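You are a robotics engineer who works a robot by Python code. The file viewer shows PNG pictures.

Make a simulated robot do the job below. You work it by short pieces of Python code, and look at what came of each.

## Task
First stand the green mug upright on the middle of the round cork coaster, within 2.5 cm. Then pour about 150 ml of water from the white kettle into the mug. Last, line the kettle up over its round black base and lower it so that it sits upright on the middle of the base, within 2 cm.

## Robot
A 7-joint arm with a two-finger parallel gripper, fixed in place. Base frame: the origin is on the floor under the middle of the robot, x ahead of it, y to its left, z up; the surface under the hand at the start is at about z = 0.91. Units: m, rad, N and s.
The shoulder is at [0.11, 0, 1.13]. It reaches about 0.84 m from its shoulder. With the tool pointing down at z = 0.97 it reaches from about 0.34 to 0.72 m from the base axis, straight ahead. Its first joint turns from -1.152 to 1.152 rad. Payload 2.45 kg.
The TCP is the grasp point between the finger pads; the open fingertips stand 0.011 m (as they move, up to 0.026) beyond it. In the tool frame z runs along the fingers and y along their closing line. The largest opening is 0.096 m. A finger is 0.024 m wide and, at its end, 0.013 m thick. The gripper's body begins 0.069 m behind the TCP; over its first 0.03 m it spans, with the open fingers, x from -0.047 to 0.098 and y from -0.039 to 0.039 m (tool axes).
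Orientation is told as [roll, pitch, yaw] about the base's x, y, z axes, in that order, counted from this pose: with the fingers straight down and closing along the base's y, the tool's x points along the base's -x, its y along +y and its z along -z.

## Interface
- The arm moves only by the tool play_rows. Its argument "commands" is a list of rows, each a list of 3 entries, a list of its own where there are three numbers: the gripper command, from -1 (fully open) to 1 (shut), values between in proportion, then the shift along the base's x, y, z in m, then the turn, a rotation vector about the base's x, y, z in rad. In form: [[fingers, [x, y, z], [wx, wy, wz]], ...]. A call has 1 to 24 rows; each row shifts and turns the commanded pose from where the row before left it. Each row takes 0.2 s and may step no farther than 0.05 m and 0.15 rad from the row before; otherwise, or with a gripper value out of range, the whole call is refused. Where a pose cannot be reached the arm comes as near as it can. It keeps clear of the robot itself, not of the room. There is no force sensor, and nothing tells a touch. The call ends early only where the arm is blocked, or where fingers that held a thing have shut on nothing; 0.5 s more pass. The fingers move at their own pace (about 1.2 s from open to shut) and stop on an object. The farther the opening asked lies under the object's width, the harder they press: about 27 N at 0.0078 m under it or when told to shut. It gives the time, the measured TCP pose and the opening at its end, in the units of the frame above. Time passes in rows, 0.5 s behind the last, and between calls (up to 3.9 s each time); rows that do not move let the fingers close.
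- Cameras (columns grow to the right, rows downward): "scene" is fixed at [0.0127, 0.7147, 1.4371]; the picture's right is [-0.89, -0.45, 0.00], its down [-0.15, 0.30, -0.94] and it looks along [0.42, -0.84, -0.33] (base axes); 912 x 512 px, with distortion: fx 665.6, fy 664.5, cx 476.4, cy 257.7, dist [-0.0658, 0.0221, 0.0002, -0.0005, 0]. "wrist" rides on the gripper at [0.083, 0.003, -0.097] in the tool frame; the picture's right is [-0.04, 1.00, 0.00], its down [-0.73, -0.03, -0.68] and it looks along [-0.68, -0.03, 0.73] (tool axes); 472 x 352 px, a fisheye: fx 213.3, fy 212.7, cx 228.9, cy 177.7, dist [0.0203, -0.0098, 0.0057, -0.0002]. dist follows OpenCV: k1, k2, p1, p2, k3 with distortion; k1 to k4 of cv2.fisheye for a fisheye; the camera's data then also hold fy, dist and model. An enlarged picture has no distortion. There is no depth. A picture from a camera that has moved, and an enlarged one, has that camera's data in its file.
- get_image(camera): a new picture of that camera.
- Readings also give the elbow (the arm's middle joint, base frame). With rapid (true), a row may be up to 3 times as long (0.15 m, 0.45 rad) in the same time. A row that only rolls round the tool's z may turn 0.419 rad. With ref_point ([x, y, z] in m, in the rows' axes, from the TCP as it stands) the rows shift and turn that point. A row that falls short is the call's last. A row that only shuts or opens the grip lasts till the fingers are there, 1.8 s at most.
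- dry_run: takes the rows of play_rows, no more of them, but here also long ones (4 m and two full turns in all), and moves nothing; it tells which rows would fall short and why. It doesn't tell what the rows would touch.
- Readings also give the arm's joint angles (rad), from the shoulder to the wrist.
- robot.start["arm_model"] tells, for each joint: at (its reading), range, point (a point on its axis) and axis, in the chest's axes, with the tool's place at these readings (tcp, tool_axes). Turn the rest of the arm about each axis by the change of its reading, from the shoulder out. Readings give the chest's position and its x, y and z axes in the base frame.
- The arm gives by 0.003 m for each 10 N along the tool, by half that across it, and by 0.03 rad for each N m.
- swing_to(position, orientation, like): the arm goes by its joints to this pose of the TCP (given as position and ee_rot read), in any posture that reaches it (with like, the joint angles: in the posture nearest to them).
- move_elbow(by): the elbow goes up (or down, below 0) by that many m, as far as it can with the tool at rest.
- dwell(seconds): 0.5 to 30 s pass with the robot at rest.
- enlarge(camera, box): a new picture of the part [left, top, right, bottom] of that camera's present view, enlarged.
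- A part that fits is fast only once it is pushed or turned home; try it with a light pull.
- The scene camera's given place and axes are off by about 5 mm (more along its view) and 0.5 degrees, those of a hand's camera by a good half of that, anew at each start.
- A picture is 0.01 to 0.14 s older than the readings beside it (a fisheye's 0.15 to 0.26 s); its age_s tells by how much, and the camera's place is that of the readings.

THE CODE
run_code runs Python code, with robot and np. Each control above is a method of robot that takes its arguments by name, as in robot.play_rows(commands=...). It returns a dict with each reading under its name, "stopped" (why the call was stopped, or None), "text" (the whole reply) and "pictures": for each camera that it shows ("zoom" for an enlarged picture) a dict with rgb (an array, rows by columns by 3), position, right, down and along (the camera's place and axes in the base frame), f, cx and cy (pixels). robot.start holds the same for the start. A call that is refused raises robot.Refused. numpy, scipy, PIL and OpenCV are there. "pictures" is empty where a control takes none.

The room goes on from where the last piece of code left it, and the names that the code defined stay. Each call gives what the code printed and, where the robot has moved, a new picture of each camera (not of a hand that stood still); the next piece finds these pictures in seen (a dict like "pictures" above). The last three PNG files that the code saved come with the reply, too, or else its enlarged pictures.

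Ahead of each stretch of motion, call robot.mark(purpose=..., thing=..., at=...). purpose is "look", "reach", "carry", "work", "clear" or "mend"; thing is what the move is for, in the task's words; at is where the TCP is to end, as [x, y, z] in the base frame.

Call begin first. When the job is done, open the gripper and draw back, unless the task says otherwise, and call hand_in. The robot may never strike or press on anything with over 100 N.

Request:
begin()

```text
The code runs in /workdir/runs/start0.
time: 0.0
position: [0.3153, 0.1211, 1.334]
ee_rot: [0.0, 0.001, 0.0]
finger_gap: 0.0962
joint angles: [-0.45, -0.216, 0.059, 1.536, 0.014, 1.822, 0.511]
elbow: [0.07, -0.017, 1.4538]
chest position: [0.1103, 0.0008, 1.1285]
chest axes: [[1.0, -0.0002, 0.0], [0.0002, 1.0, 0.0], [0.0, 0.0, 1.0]]
at 0 s; pictures: scene, wrist
```

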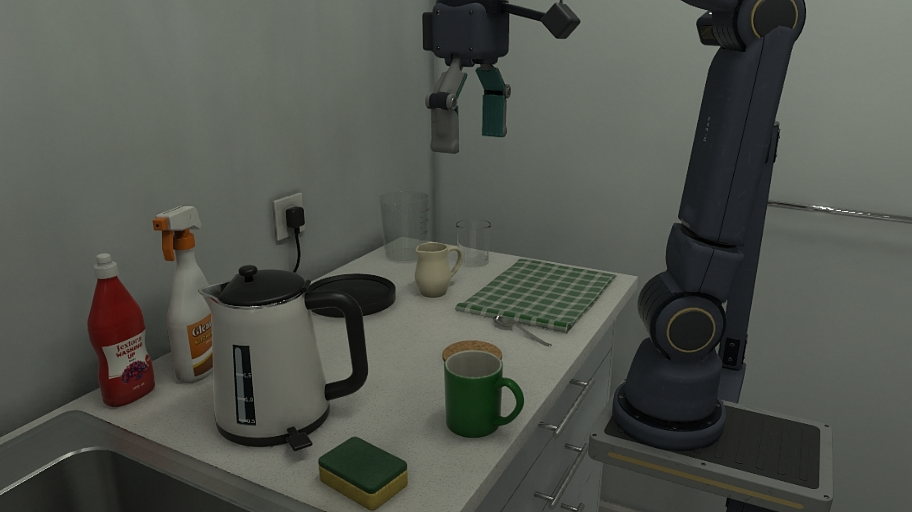

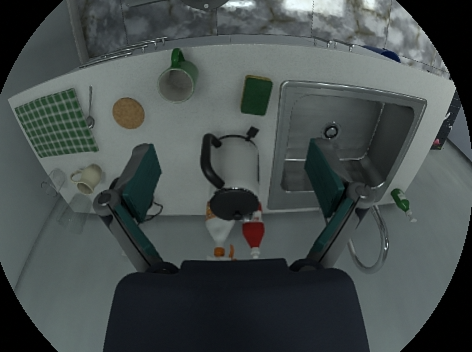

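```python
print(robot.start.keys())
print(robot.start['text'])
print(robot.start['arm_model'])
for k,p in robot.start['pictures'].items():
    print(k,{a:b for a,b in p.items() if a!='rgb'})
from PIL import Image
r=robot.enlarge(camera='scene',box=[180,240,400,470]); zk=r['pictures']['zoom']; print({a:b for a,b in zk.items() if a!='rgb'}, zk['rgb'].shape)
r=robot.enlarge(camera='scene',box=[410,320,550,450]); zm=r['pictures']['zoom']; print({a:b for a,b in zm.items() if a!='rgb'}, zm['rgb'].shape)
r=robot.enlarge(camera='scene',box=[280,240,420,340]); zb=r['pictures']['zoom']; print({a:b for a,b in zb.items() if a!='rgb'}, zb['rgb'].shape)
```

```text
dict_keys(['stopped', 'text', 'time', 'position', 'ee_rot', 'finger_gap', 'joint angles', 'elbow', 'chest position', 'chest axes', 'pictures', 'arm_model'])
time: 0.0
position: [0.3153, 0.1211, 1.334]
ee_rot: [0.0, 0.001, 0.0]
finger_gap: 0.0962
joint angles: [-0.45, -0.216, 0.059, 1.536, 0.014, 1.822, 0.511]
elbow: [0.07, -0.017, 1.4538]
chest position: [0.1103, 0.0008, 1.1285]
chest axes: [[1.0, -0.0002, 0.0], [0.0002, 1.0, 0.0], [0.0, 0.0, 1.0]]
{'at': [-0.4496, -0.21712, 0.05969, 1.53676, 0.01326, 1.8216, 0.51138], 'range': [[-1.11701, 1.11701], [-1.46608, 2.05949], [-2.56563, 2.56563], [0.03491, 2.56563], [-2.86234, 2.86234], [-2.00713, 2.00713], [-3.00197, 3.00197]], 'point': [[0.0, 0.0, -0.116], [0.0, 0.0, 0.0], [-0.0188, -0.0091, 0.0945], [-0.0389, -0.0169, 0.3208], [0.0354, 0.0252, 0.3714], [0.2064, 0.1211, 0.4216], [0.2064, 0.1211, 0.3566]], 'axis': [[0.0, 0.0, -1.0], [-0.4346, 0.9006, 0.0], [-0.194, -0.0936, 0.9765], [-0.4862, 0.8737, -0.0128], [0.8449, 0.4738, 0.2482], [-0.4892, 0.8722, 0.0], [0.0, 0.0, -1.0]], 'slides': [False, False, False, False, False, False, False], 'tcp': [0.2064, 0.1211, 0.205], 'tool_axes':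 [[-1.0, 0.0002, 0.0], [0.0002, 1.0, 0.0], [0.0, 0.0, -1.0]]}
scene {'position': array([0.0127, 0.7147, 1.4371]), 'right': array([-0.8934, -0.4493,  0.    ]), 'down': array([-0.1487,  0.2957, -0.9436]), 'along': array([ 0.424 , -0.843 , -0.3309]), 'f': 665.6, 'cx': 476.4, 'cy': 257.7, 'fy': 664.5, 'dist': array([-0.0658,  0.0221,  0.0002, -0.0005,  0.    ]), 'model': 'radial', 'age_s': 0.092}
wrist {'position': array([0.2343, 0.1258, 1.4327]), 'right': array([4.010e-02, 9.992e-01, 6.000e-04]), 'down': array([ 0.7333, -0.0298,  0.6792]), 'along': array([ 0.6787, -0.0268, -0.7339]), 'f': 213.3, 'cx': 228.9, 'cy': 177.7, 'fy': 212.7, 'dist': array([ 0.0203, -0.0098,  0.0057, -0.0002]), 'model': 'fisheye', 'age_s': 0.188}
{'position': array([0.0127, 0.7147, 1.4371]), 'right': array([-0.8934, -0.4493,  0.    ]), 'down': array([-0.1487,  0.2957, -0.9436]), 'along': array([ 0.424 , -0.843 , -0.3309]), 'f': 1459.2, 'cx': 870.4, 'cy': 39.2, 'age_s': 0.092} (514, 912, 3)
{'position': array([0.0127, 0.7147, 1.4371]), 'right': array([-0.8934, -0.4493,  0.    ]), 'down': array([-0.1487,  0.2957, -0.9436]), 'along': array([ 0.424 , -0.843 , -0.3309]), 'f': 2603.1, 'cx': 441.6, 'cy': -244.2, 'age_s': 0.092} (514, 912, 3)
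{'position': array([0.0127, 0.7147, 1.4371]), 'right': array([-0.8934, -0.4493,  0.    ]), 'down': array([-0.1487,  0.2957, -0.9436]), 'along': array([ 0.424 , -0.843 , -0.3309]), 'f': 3392.1, 'cx': 1103.3, 'cy': 90.9, 'age_s': 0.092} (514, 912, 3)
at 0 s; pictures: 002_zoom.png, 003_zoom.png, 004_zoom.png
```

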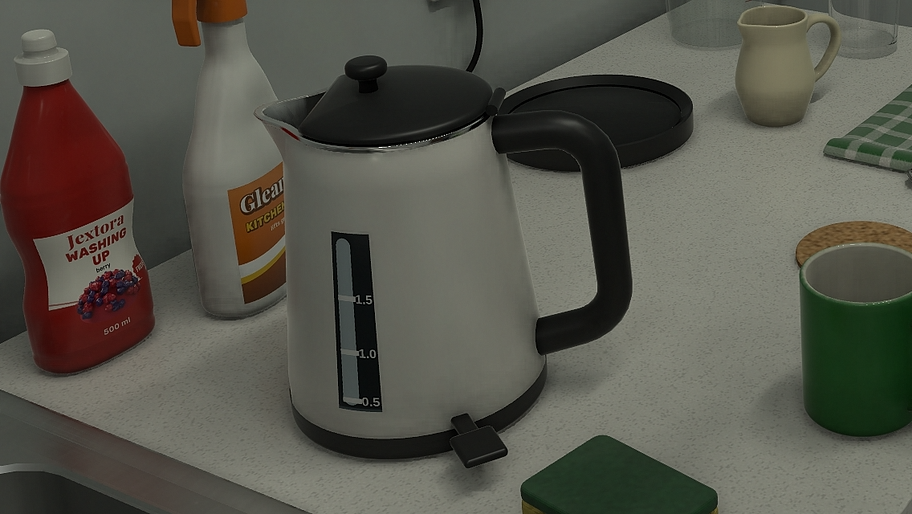

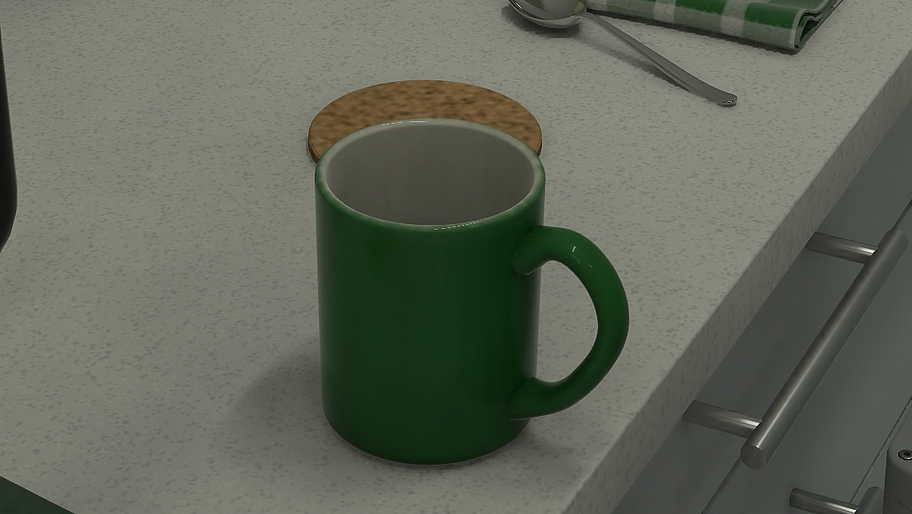

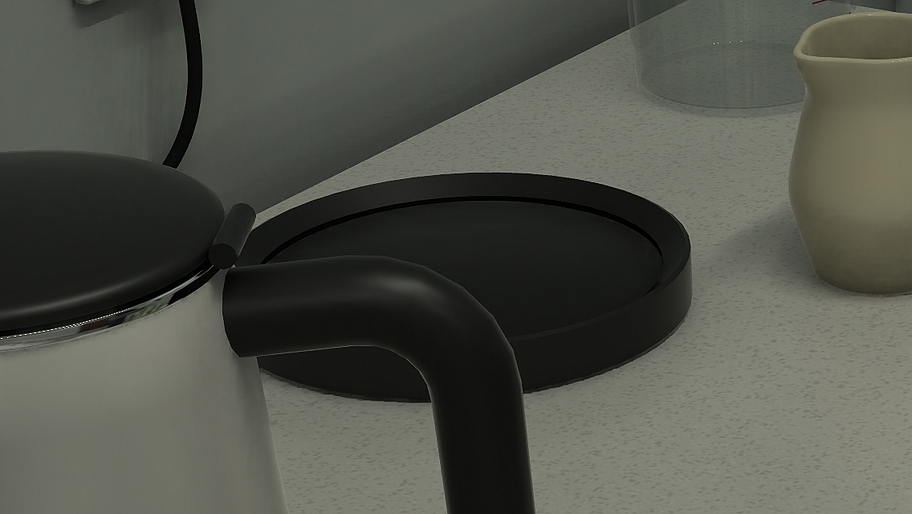

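```python
import cv2
r=robot.enlarge(camera='wrist',box=[180,115,290,235]); wk=r['pictures']['zoom']; print({a:b for a,b in wk.items() if a!='rgb'}, wk['rgb'].shape)
r=robot.enlarge(camera='wrist',box=[100,40,210,135]); wm=r['pictures']['zoom']; print({a:b for a,b in wm.items() if a!='rgb'}, wm['rgb'].shape)
r=robot.enlarge(camera='wrist',box=[40,130,180,240]); wb=r['pictures']['zoom']; print({a:b for a,b in wb.items() if a!='rgb'}, wb['rgb'].shape)
for n,p in (('wk',wk),('wm',wm),('wb',wb)):
    a=(255*(p['rgb']/255.)**0.7).astype(np.uint8)
    Image.fromarray(a).resize((a.shape[1]*2,a.shape[0]*2),Image.LANCZOS).save(n+'.png')
```

```text
{'position': array([0.2343, 0.1258, 1.4327]), 'right': array([4.010e-02, 9.992e-01, 6.000e-04]), 'down': array([ 0.7333, -0.0298,  0.6792]), 'along': array([ 0.6787, -0.0268, -0.7339]), 'f': 793.2, 'cx': 211.0, 'cy': 246.9, 'age_s': 0.188} (472, 472, 3)
{'position': array([0.2343, 0.1258, 1.4327]), 'right': array([4.010e-02, 9.992e-01, 6.000e-04]), 'down': array([ 0.7333, -0.0298,  0.6792]), 'along': array([ 0.6787, -0.0268, -0.7339]), 'f': 648.9, 'cx': 530.2, 'cy': 585.9, 'age_s': 0.188} (472, 472, 3)
{'position': array([0.2343, 0.1258, 1.4327]), 'right': array([4.010e-02, 9.992e-01, 6.000e-04]), 'down': array([ 0.7333, -0.0298,  0.6792]), 'along': array([ 0.6787, -0.0268, -0.7339]), 'f': 465.2, 'cx': 580.5, 'cy': 212.0, 'age_s': 0.188} (472, 472, 3)
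at 0 s; pictures: wk.png, wm.png, wb.png
```

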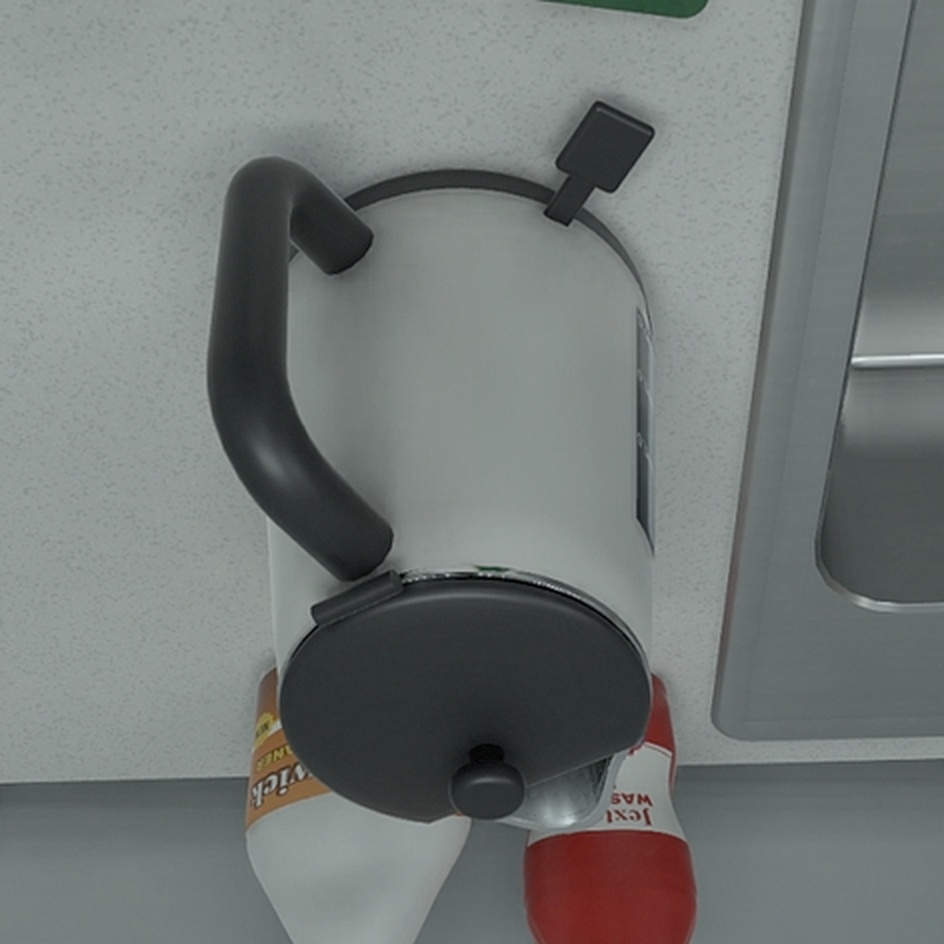

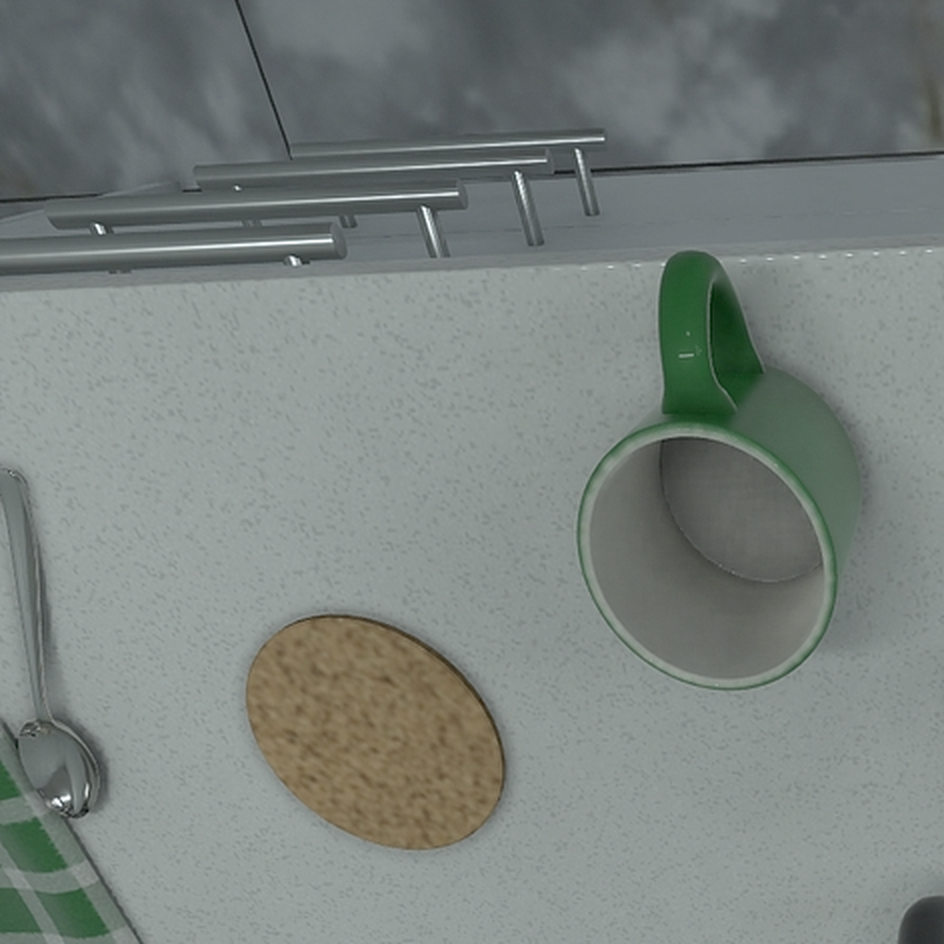

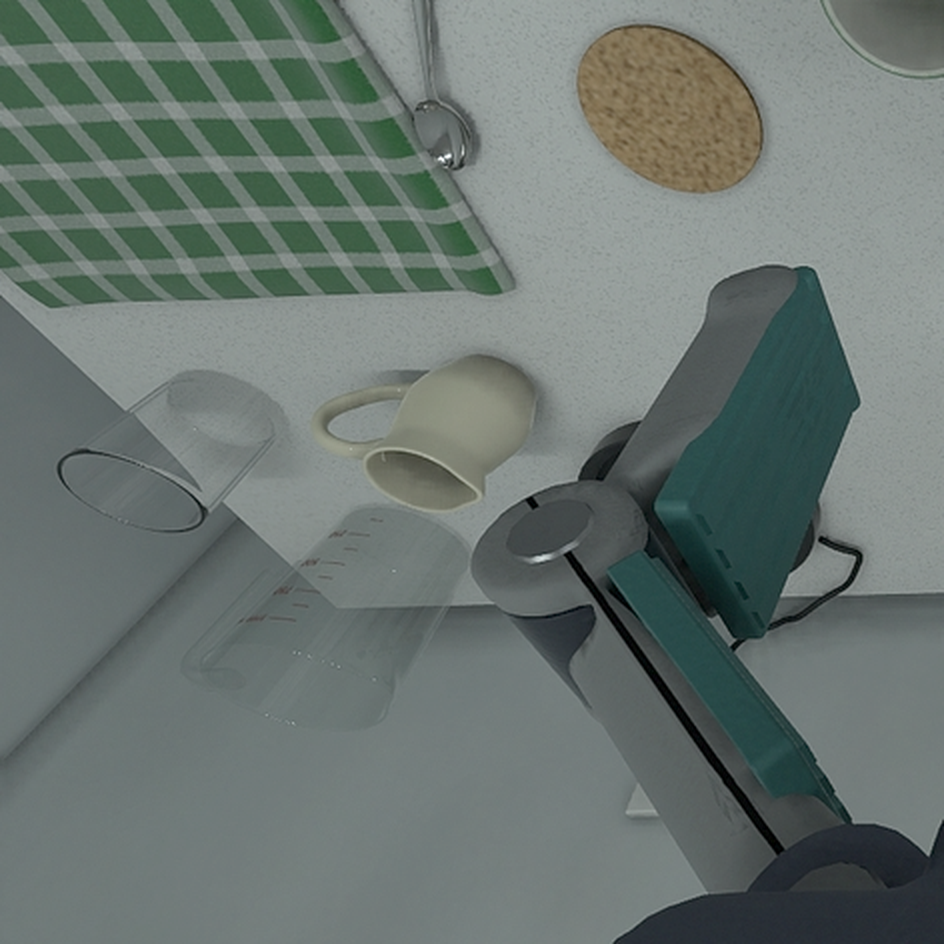

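```python
from scipy.spatial.transform import Rotation as Rot
from scipy.optimize import least_squares
np.set_printoptions(precision=4,suppress=True,linewidth=160)
def camR(p):
    R=np.array([p['right'],p['down'],p['along']],float)
    u,s,vt=np.linalg.svd(R); return u@vt
def ray(p,uv):
    uv=np.array(uv,float).reshape(-1,2)
    K=np.array([[p['f'],0,p['cx']],[0,p.get('fy',p['f']),p['cy']],[0,0,1]])
    m=p.get('model')
    if m=='fisheye': n=cv2.fisheye.undistortPoints(uv.reshape(-1,1,2),K,np.array(p['dist'],float)).reshape(-1,2)
    elif m=='radial': n=cv2.undistortPoints(uv.reshape(-1,1,2),K,np.array(p['dist'],float)).reshape(-1,2)
    else: n=(uv-[p['cx'],p['cy']])/p['f']
    d=np.c_[n,np.ones(len(n))]@camR(p)
    return d/np.linalg.norm(d,axis=1)[:,None]
def proj(p,X):
    X=np.array(X,float).reshape(-1,3)
    c=(X-p['position'])@camR(p).T
    m=p.get('model'); fx=p['f']; fy=p.get('fy',fx)
    if m=='fisheye':
        r=np.hypot(c[:,0],c[:,1]); th=np.arctan2(r,c[:,2]); k=p['dist']
        td=th*(1+k[0]*th**2+k[1]*th**4+k[2]*th**6+k[3]*th**8)
        n=c[:,:2]*(td/np.maximum(r,1e-9))[:,None]
    else:
        n=c[:,:2]/c[:,2:]
        if m=='radial':
            k1,k2,p1,p2,k3=p['dist']; x,y=n.T; r2=x*x+y*y; g=1+k1*r2+k2*r2*r2+k3*r2**3
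            n=np.c_[x*g+2*p1*x*y+p2*(r2+2*x*x), y*g+p1*(r2+2*y*y)+2*p2*x*y]
    return n*[fx,fy]+[p['cx'],p['cy']]
def onz(p,uv,z):
    d=ray(p,uv); t=(z-p['position'][2])/d[:,2]; return p['position']+d*t[:,None]
def tri(*obs):
    A=np.zeros((3,3)); b=np.zeros(3); L=[]
    for p,uv in obs:
        d=ray(p,uv)[0]; M=np.eye(3)-np.outer(d,d); A+=M; b+=M@p['position']; L.append((M,p['position']))
    X=np.linalg.solve(A,b); return X,[round(float(np.linalg.norm(M@(X-o))),4) for M,o in L]
def circ(c,r,n=90):
    t=np.linspace(0,2*np.pi,n); return np.c_[c[0]+r*np.cos(t),c[1]+r*np.sin(t),np.full(n,c[2])]
def fitcirc(P):
    A=np.c_[2*P[:,:2],np.ones(len(P))]; s=np.linalg.lstsq(A,(P[:,:2]**2).sum(1),rcond=None)[0]
    r=np.sqrt(s[2]+s[0]**2+s[1]**2); return s[:2],r,np.std(np.linalg.norm(P[:,:2]-s[:2],axis=1))
h=lambda a:(np.array(a,float)+0.5)/2-0.5
S0=robot.start['pictures']['scene']; W0=robot.start['pictures']['wrist']
print('knob',tri((zk,(366,66)),(wk,h((488,789)))))
print('lever corner',tri((zk,(508,451)),(wk,h((596,102)))),tri((zk,(468,464)),(wk,h((655,130)))))
print('spoon end',tri((zm,(734,101)),(wm,h((10,470)))))
print('spout',tri((zk,(256,112)),(wk,h((585,828)))))
print('hinge',tri((zk,(490,110)),(wk,h((399,582)))),tri((zk,(501,93)),(wk,h((315,616)))))
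rim_s=[(315,176),(545,176),(430,118),(430,231),(350,214),(510,215),(350,135),(510,135)]
rim_w=h([(578,530),(838,575),(680,420),(730,690),(610,450),(620,635),(810,650),(790,470)])
for z in (0.99,1.0,1.005,1.01,1.02):
    print(z,fitcirc(onz(zm,rim_s,z)),fitcirc(onz(wm,rim_w,z)))
co_s=[(309,133),(542,135),(425,80),(350,92),(500,94),(315,153)]
co_w=h([(246,690),(503,770),(335,616),(415,849),(280,630),(450,670),(300,795),(480,828)])
for z in (0.90,0.91,0.915,0.92):
    print(z,fitcirc(onz(zm,co_s,z)),fitcirc(onz(wm,co_w,z)))
```

```text
knob (array([0.6355, 0.1307, 1.1373]), [0.0026, 0.0026])
lever corner (array([0.5116, 0.1759, 0.94  ]), [0.0029, 0.0029]) (array([0.5226, 0.1968, 0.941 ]), [0.0028, 0.0028])
spoon end (array([ 0.3533, -0.2533,  0.9212]), [0.0035, 0.0035])
spout (array([0.6941, 0.1642, 1.1102]), [0.0018, 0.0018])
hinge (array([0.5662, 0.1064, 1.1139]), [0.0021, 0.0021]) (array([0.5799, 0.0808, 1.1133]), [0.0019, 0.0019])
0.99 (array([ 0.3876, -0.0217]), np.float64(0.041119160054052445), np.float64(0.00039471023778376506)) (array([0.3705, 0.0064]), np.float64(0.04107724396383048), np.float64(0.0003900747343966984))
1.0 (array([ 0.3792, -0.0052]), np.float64(0.04019947407654972), np.float64(0.00038588200611783)) (array([0.3674, 0.0091]), np.float64(0.0401493640459665), np.float64(0.0003812634686547276))
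1.005 (array([0.375, 0.003]), np.float64(0.03973963108779655), np.float64(0.00038146789028486804)) (array([0.3659, 0.0104]), np.float64(0.03968542408703874), np.float64(0.0003768578357837434))
1.01 (array([0.3708, 0.0112]), np.float64(0.03927978809904883), np.float64(0.0003770537744519096)) (array([0.3643, 0.0118]), np.float64(0.03922148412810296), np.float64(0.0003724522029127694))
1.02 (array([0.3624, 0.0277]), np.float64(0.038360102121546), np.float64(0.0003682255427859722)) (array([0.3613, 0.0145]), np.float64(0.038293604210241285), np.float64(0.00036364093717080405))
0.9 (array([ 0.482 , -0.2015]), np.float64(0.051313572149939694), np.float64(0.0005202662134859402)) (array([ 0.4635, -0.1752]), np.float64(0.051264619558640256), np.float64(0.0006136642878074405))
0.91 (array([ 0.4732, -0.1845]), np.float64(0.05035819005815211), np.float64(0.0005105796334545163)) (array([ 0.4592, -0.1696]), np.float64(0.05030226514605039), np.float64(0.0006021444025472973))
0.915 (array([ 0.4689, -0.1759]), np.float64(0.04988049901225648), np.float64(0.0005057363434388669)) (array([ 0.457 , -0.1668]), np.float64(0.04982108793975528), np.float64(0.0005963844599172266))
0.92 (array([ 0.4645, -0.1674]), np.float64(0.04940280796636494), np.float64(0.0005008930534231472)) (array([ 0.4549, -0.1639]), np.float64(0.04933991073345957), np.float64(0.0005906245172871649))
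at 0 s; pictures: none, as the robot has not moved
```

```python
def show(p,n,g=0.7,s=1):
    a=(255*(p['rgb']/255.)**g).astype(np.uint8)
    Image.fromarray(a).resize((a.shape[1]*s,a.shape[0]*s),Image.LANCZOS).save(n+'.png')
def Z(cam,box): return robot.enlarge(camera=cam,box=[int(round(b)) for b in box])['pictures']['zoom']
zg=Z('scene',[205,340,285,430]); show(zg,'zg',0.6,2)
zs=Z('scene',[190,255,330,325]); show(zs,'zs',0.6,2)
zf=Z('scene',[400,0,600,165]); show(zf,'zf',0.6,2)
```

```text
at 0 s; pictures: zg.png, zs.png, zf.png
```

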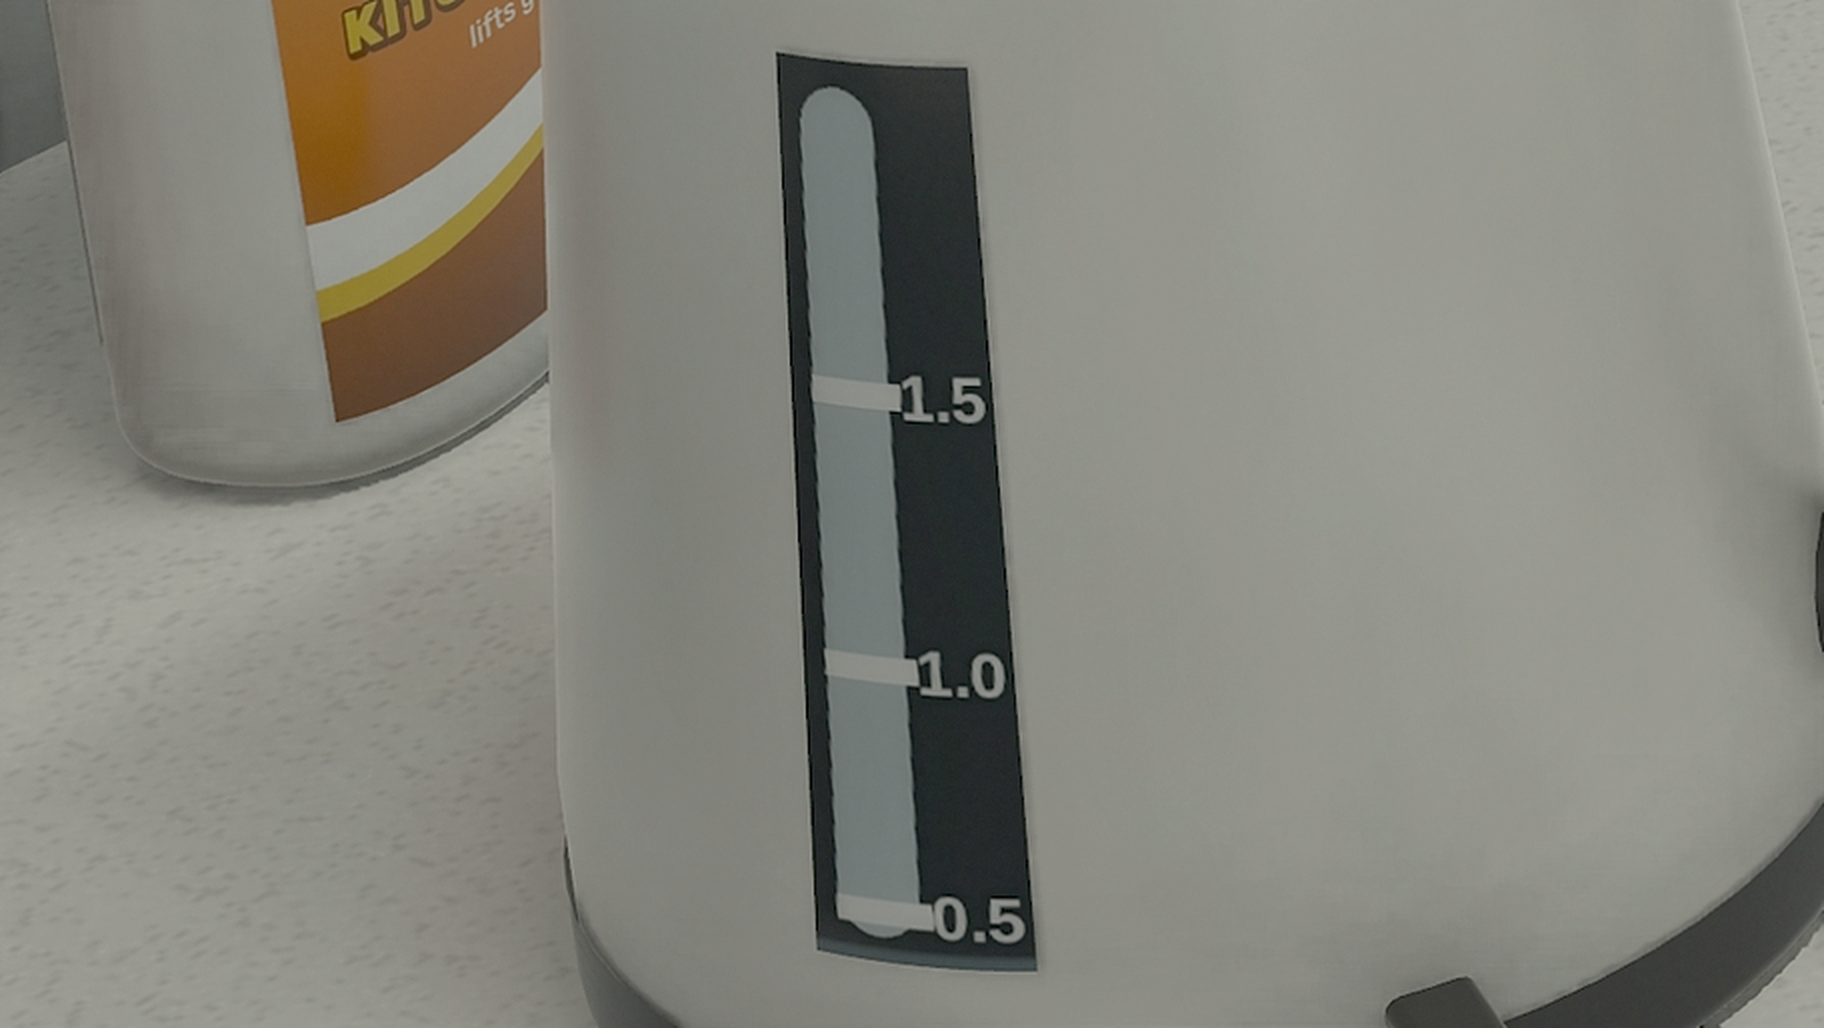

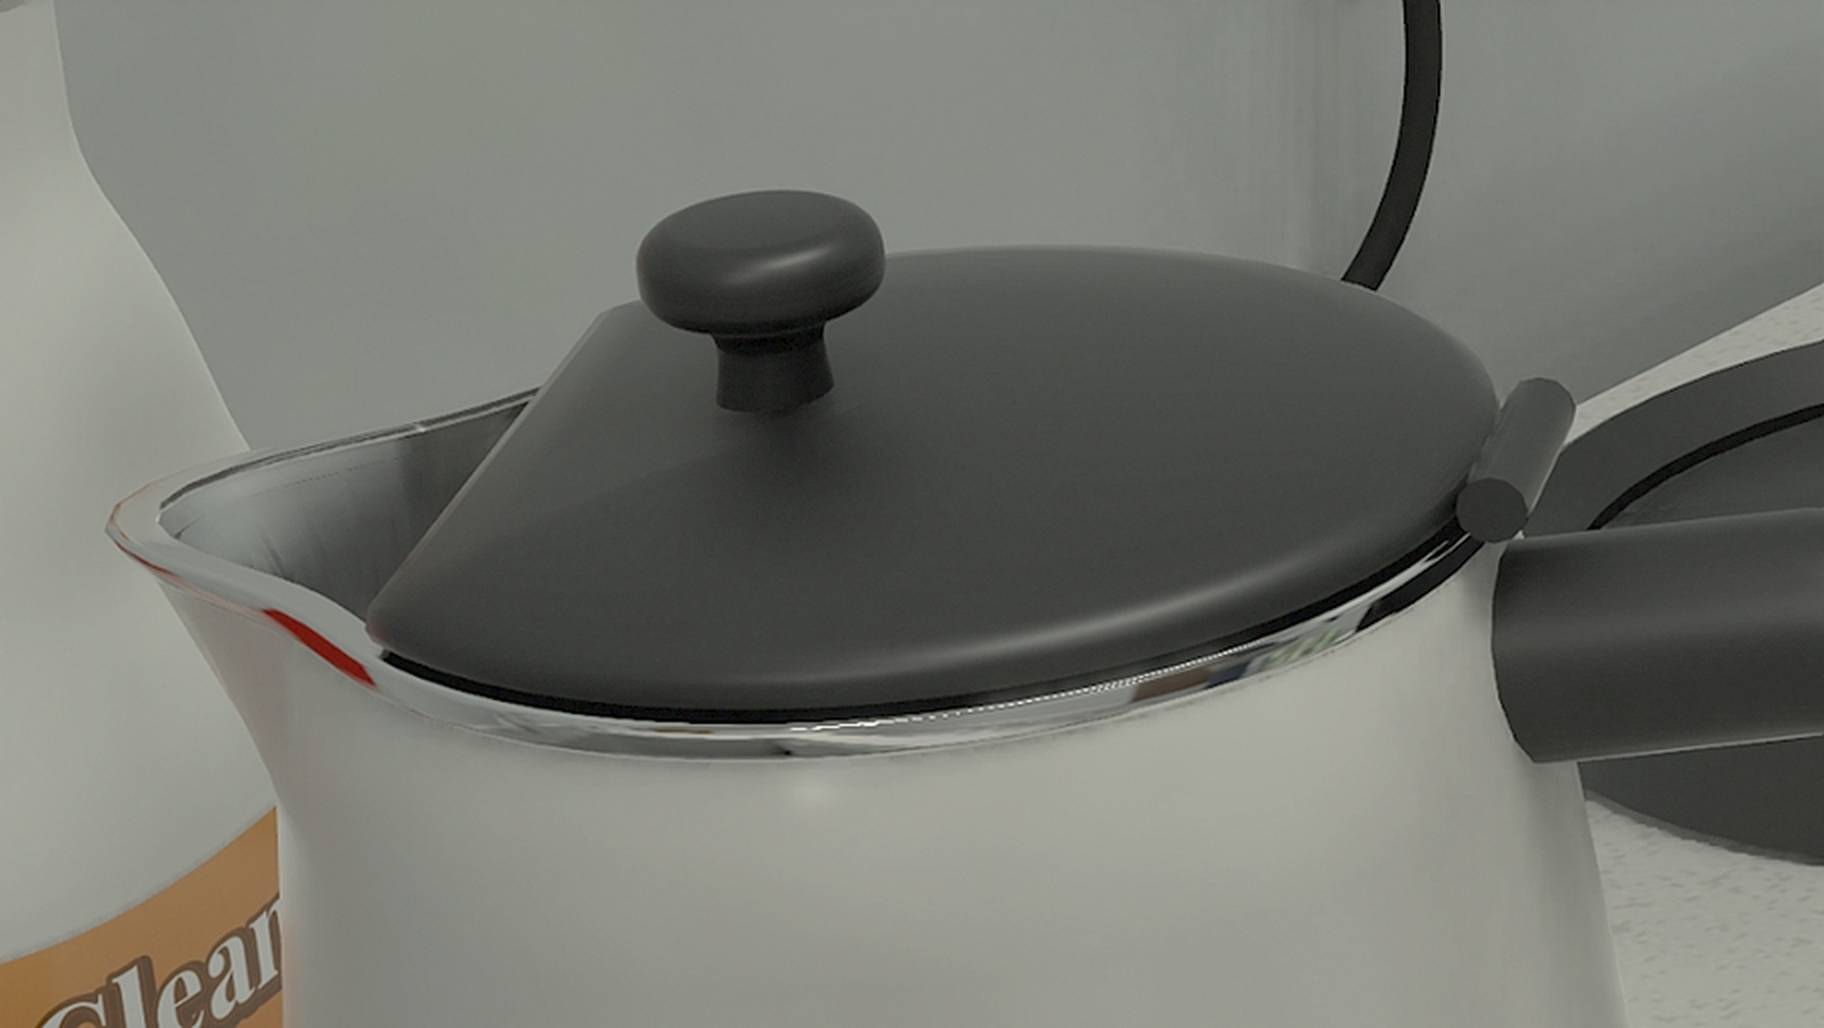

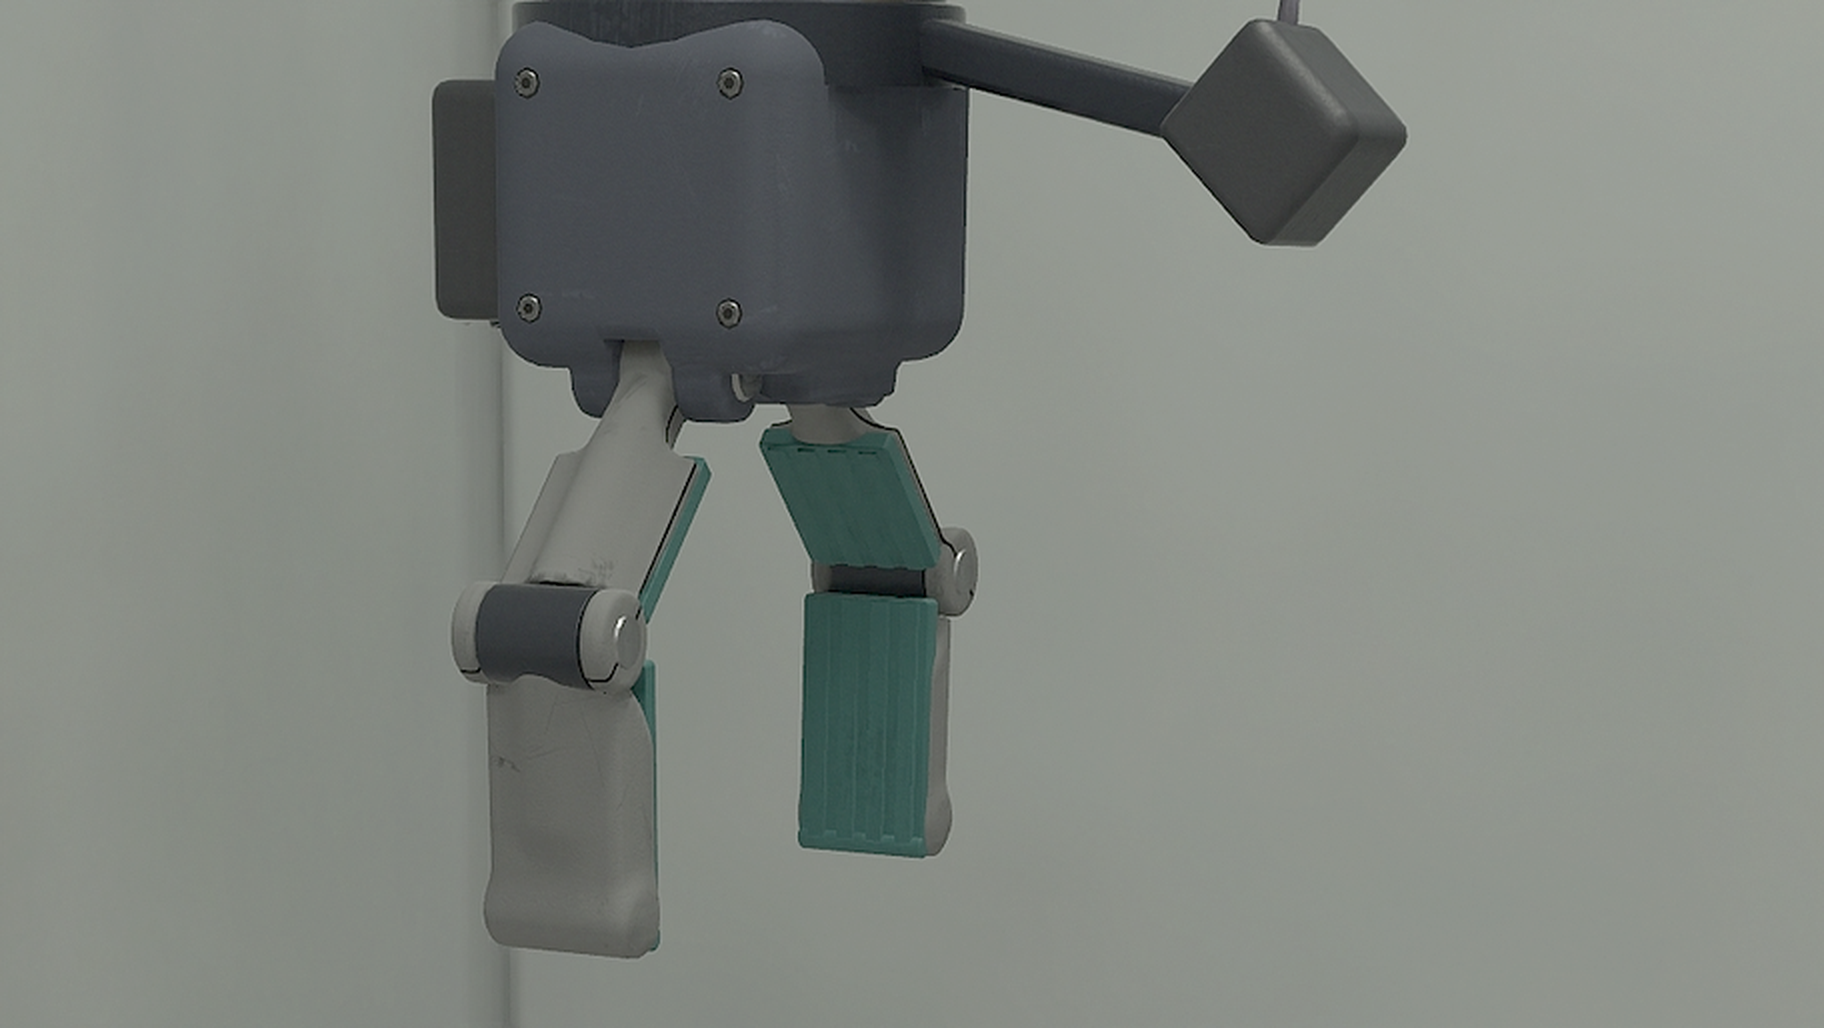

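```python
AM=robot.start['arm_model']; CH=np.array(robot.start['chest position'])
q0=np.array(AM['at']); PT=np.array(AM['point']); AX=np.array(AM['axis']); AX/=np.linalg.norm(AX,axis=1)[:,None]; RG=np.array(AM['range'])
R0=np.diag([-1.,1,-1])
def fk(q):
    R=np.eye(3); t=np.zeros(3); pts=[]
    for i in range(7):
        pts.append(R@PT[i]+t+CH)
        Ri=Rot.from_rotvec(AX[i]*(q[i]-q0[i])).as_matrix()
        t=t+R@(PT[i]-Ri@PT[i]); R=R@Ri
    return R@np.array(AM['tcp'])+t+CH, R@np.array(AM['tool_axes']).T, np.array(pts)
def Rof(rpy): return Rot.from_euler('xyz',rpy).as_matrix()@R0
def rpyof(R): return Rot.from_matrix(R@R0.T).as_euler('xyz')
def ik(p,R,qi,w=0.01):
    def f(q):
        a,b,_=fk(q); return np.r_[(a-p)*3,Rot.from_matrix(b@R.T).as_rotvec(),w*(q-qi)]
    s=least_squares(f,np.clip(qi,RG[:,0]+1e-3,RG[:,1]-1e-3),bounds=(RG[:,0],RG[:,1])); return s.x,np.linalg.norm(s.fun[:6])
cmd={'p':np.array(robot.start['position']),'R':Rof([0,0,0]),'g':-1.}
def rows_from(poses,gs,p=None,R=None):
    p=cmd['p'] if p is None else p; R=cmd['R'] if R is None else R; rows=[]
    if np.isscalar(gs): gs=[gs]*len(poses)
    for (a,b),g in zip(poses,gs):
        rows.append([float(g),[float(v) for v in a-p],[float(v) for v in Rot.from_matrix(b@R.T).as_rotvec()]]); p,R=a,b
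    return rows
LOG=[]
def play(poses,gs):
    rows=rows_from(poses,gs)
    r=robot.play_rows(commands=rows)
    cmd['p'],cmd['R']=np.array(poses[-1][0]),poses[-1][1]; cmd['g']=rows[-1][0]
    LOG.append((dict(cmd),r))
    print(r['text']); print('stopped',r['stopped'],'err',np.array(r['position'])-cmd['p'],Rot.from_matrix(Rof(r['ee_rot'])@cmd['R'].T).as_rotvec())
    return r
def ease(n): 
    t=np.arange(1,n+1)/n; return t*t*(3-2*t)
def bez(P,s):
    P=[np.array(x,float) for x in P]
    while len(P)>1: P=[a*(1-s)+b*s for a,b in zip(P[:-1],P[1:])]
    return P[0]
def slerp(Ra,Rb,s): return Rot.from_rotvec(s*Rot.from_matrix(Rb@Ra.T).as_rotvec()).as_matrix()@Ra
def stat(rows): print(len(rows),'rows; max step',max(np.linalg.norm(r[1]) for r in rows),max(np.linalg.norm(r[2]) for r in rows))
P1=[(bez([cmd['p'],[0.362,0.015,1.22],[0.365,0.011,1.075]],s),R0) for s in ease(11)]
rows=rows_from(P1+[(np.array([0.365,0.011,0.985]),R0),(np.array([0.457,-0.167,1.02]),R0)],-1); stat(rows[:-2])
print(robot.dry_run(commands=rows)['text'])
for z in (0.925,0.93,0.935,0.94):
    print(z,fitcirc(onz(zb,[(691,250),(480,172),(300,200),(600,185),(660,210),(660,294),(600,318),(520,337),(400,176)],z)))
print(fitcirc(onz(zb,[(691,300),(660,348),(600,373),(530,391),(420,402),(330,394),(270,378)],0.915)))
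```

```text
11 rows; max step 0.03886333260374389 0.0
every row is in reach
0.925 (array([ 0.8139, -0.2942]), np.float64(0.09495396250615269), np.float64(0.0019143670542643382))
0.93 (array([ 0.806 , -0.2843]), np.float64(0.09402685879099748), np.float64(0.0018956757141524298))
0.935 (array([ 0.7982, -0.2745]), np.float64(0.09309975507584421), np.float64(0.0018769843740405459))
0.94 (array([ 0.7904, -0.2646]), np.float64(0.09217265136068596), np.float64(0.0018582930339285425))
(array([ 0.792, -0.273]), np.float64(0.09049181774017634), np.float64(0.0009285020720690796))
at 0 s; pictures: scene, wrist
```

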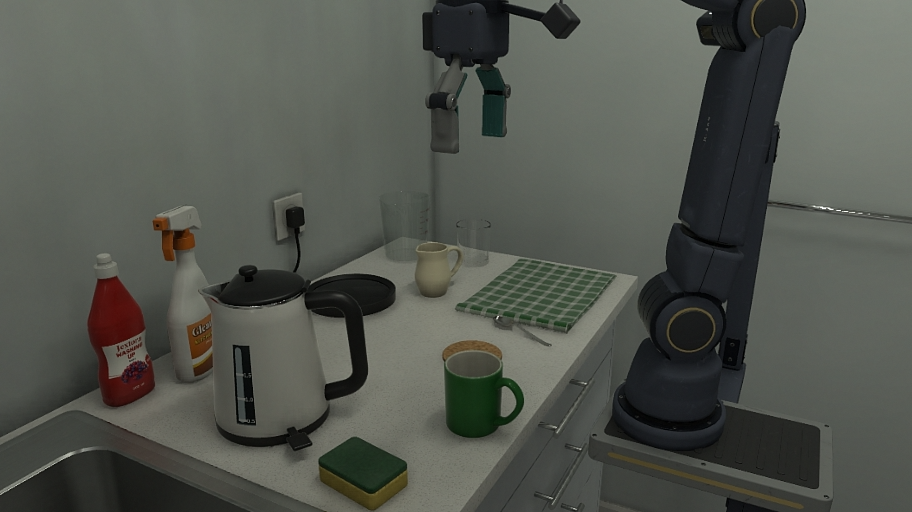

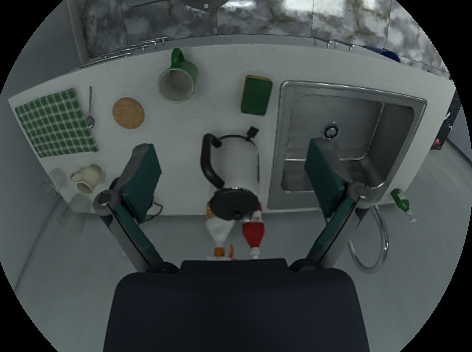

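```python
robot.mark(purpose='reach',thing='green mug',at=[0.365,0.011,0.987])
r=play(P1,-1)
W1=robot.get_image(camera='wrist')['pictures']['wrist']
def boxaround(p,X,m=5):
    u=proj(p,X); H,Wd=p['rgb'].shape[:2]
    return [max(0,u[:,0].min()-m),max(0,u[:,1].min()-m),min(Wd,u[:,0].max()+m),min(H,u[:,1].max()+m)]
w1m=Z('wrist',boxaround(W1,np.r_[circ([0.365,0.011,1.008],0.045),circ([0.365,0.011,0.912],0.045)])); show(w1m,'w1m',0.7,2)
w1c=Z('wrist',boxaround(W1,circ([0.457,-0.167,0.915],0.06))); show(w1c,'w1c',0.7,2)
s1=Z('scene',[400,200,560,440]); show(s1,'s1',0.7,2)
```

```text
time: 2.6
position: [0.3672, 0.0095, 1.0736]
ee_rot: [0.0, 0.002, 0.0]
finger_gap: 0.0962
joint angles: [-0.29, -0.066, -0.244, 2.307, -0.021, 0.901, 0.059]
elbow: [0.1181, -0.0018, 1.4547]
joints allow a turn about the tool's z of: [2.967, -3.142]
chest position: [0.1103, 0.0008, 1.1285]
chest axes: [[1.0, 0.0, 0.0], [0.0, 1.0, 0.0], [0.0, 0.0, 1.0]]
stopped None err [ 0.0022 -0.0015 -0.0014] [0.    0.002 0.   ]
at 3 s; pictures: scene, wrist, w1m.png, w1c.png, s1.png
```

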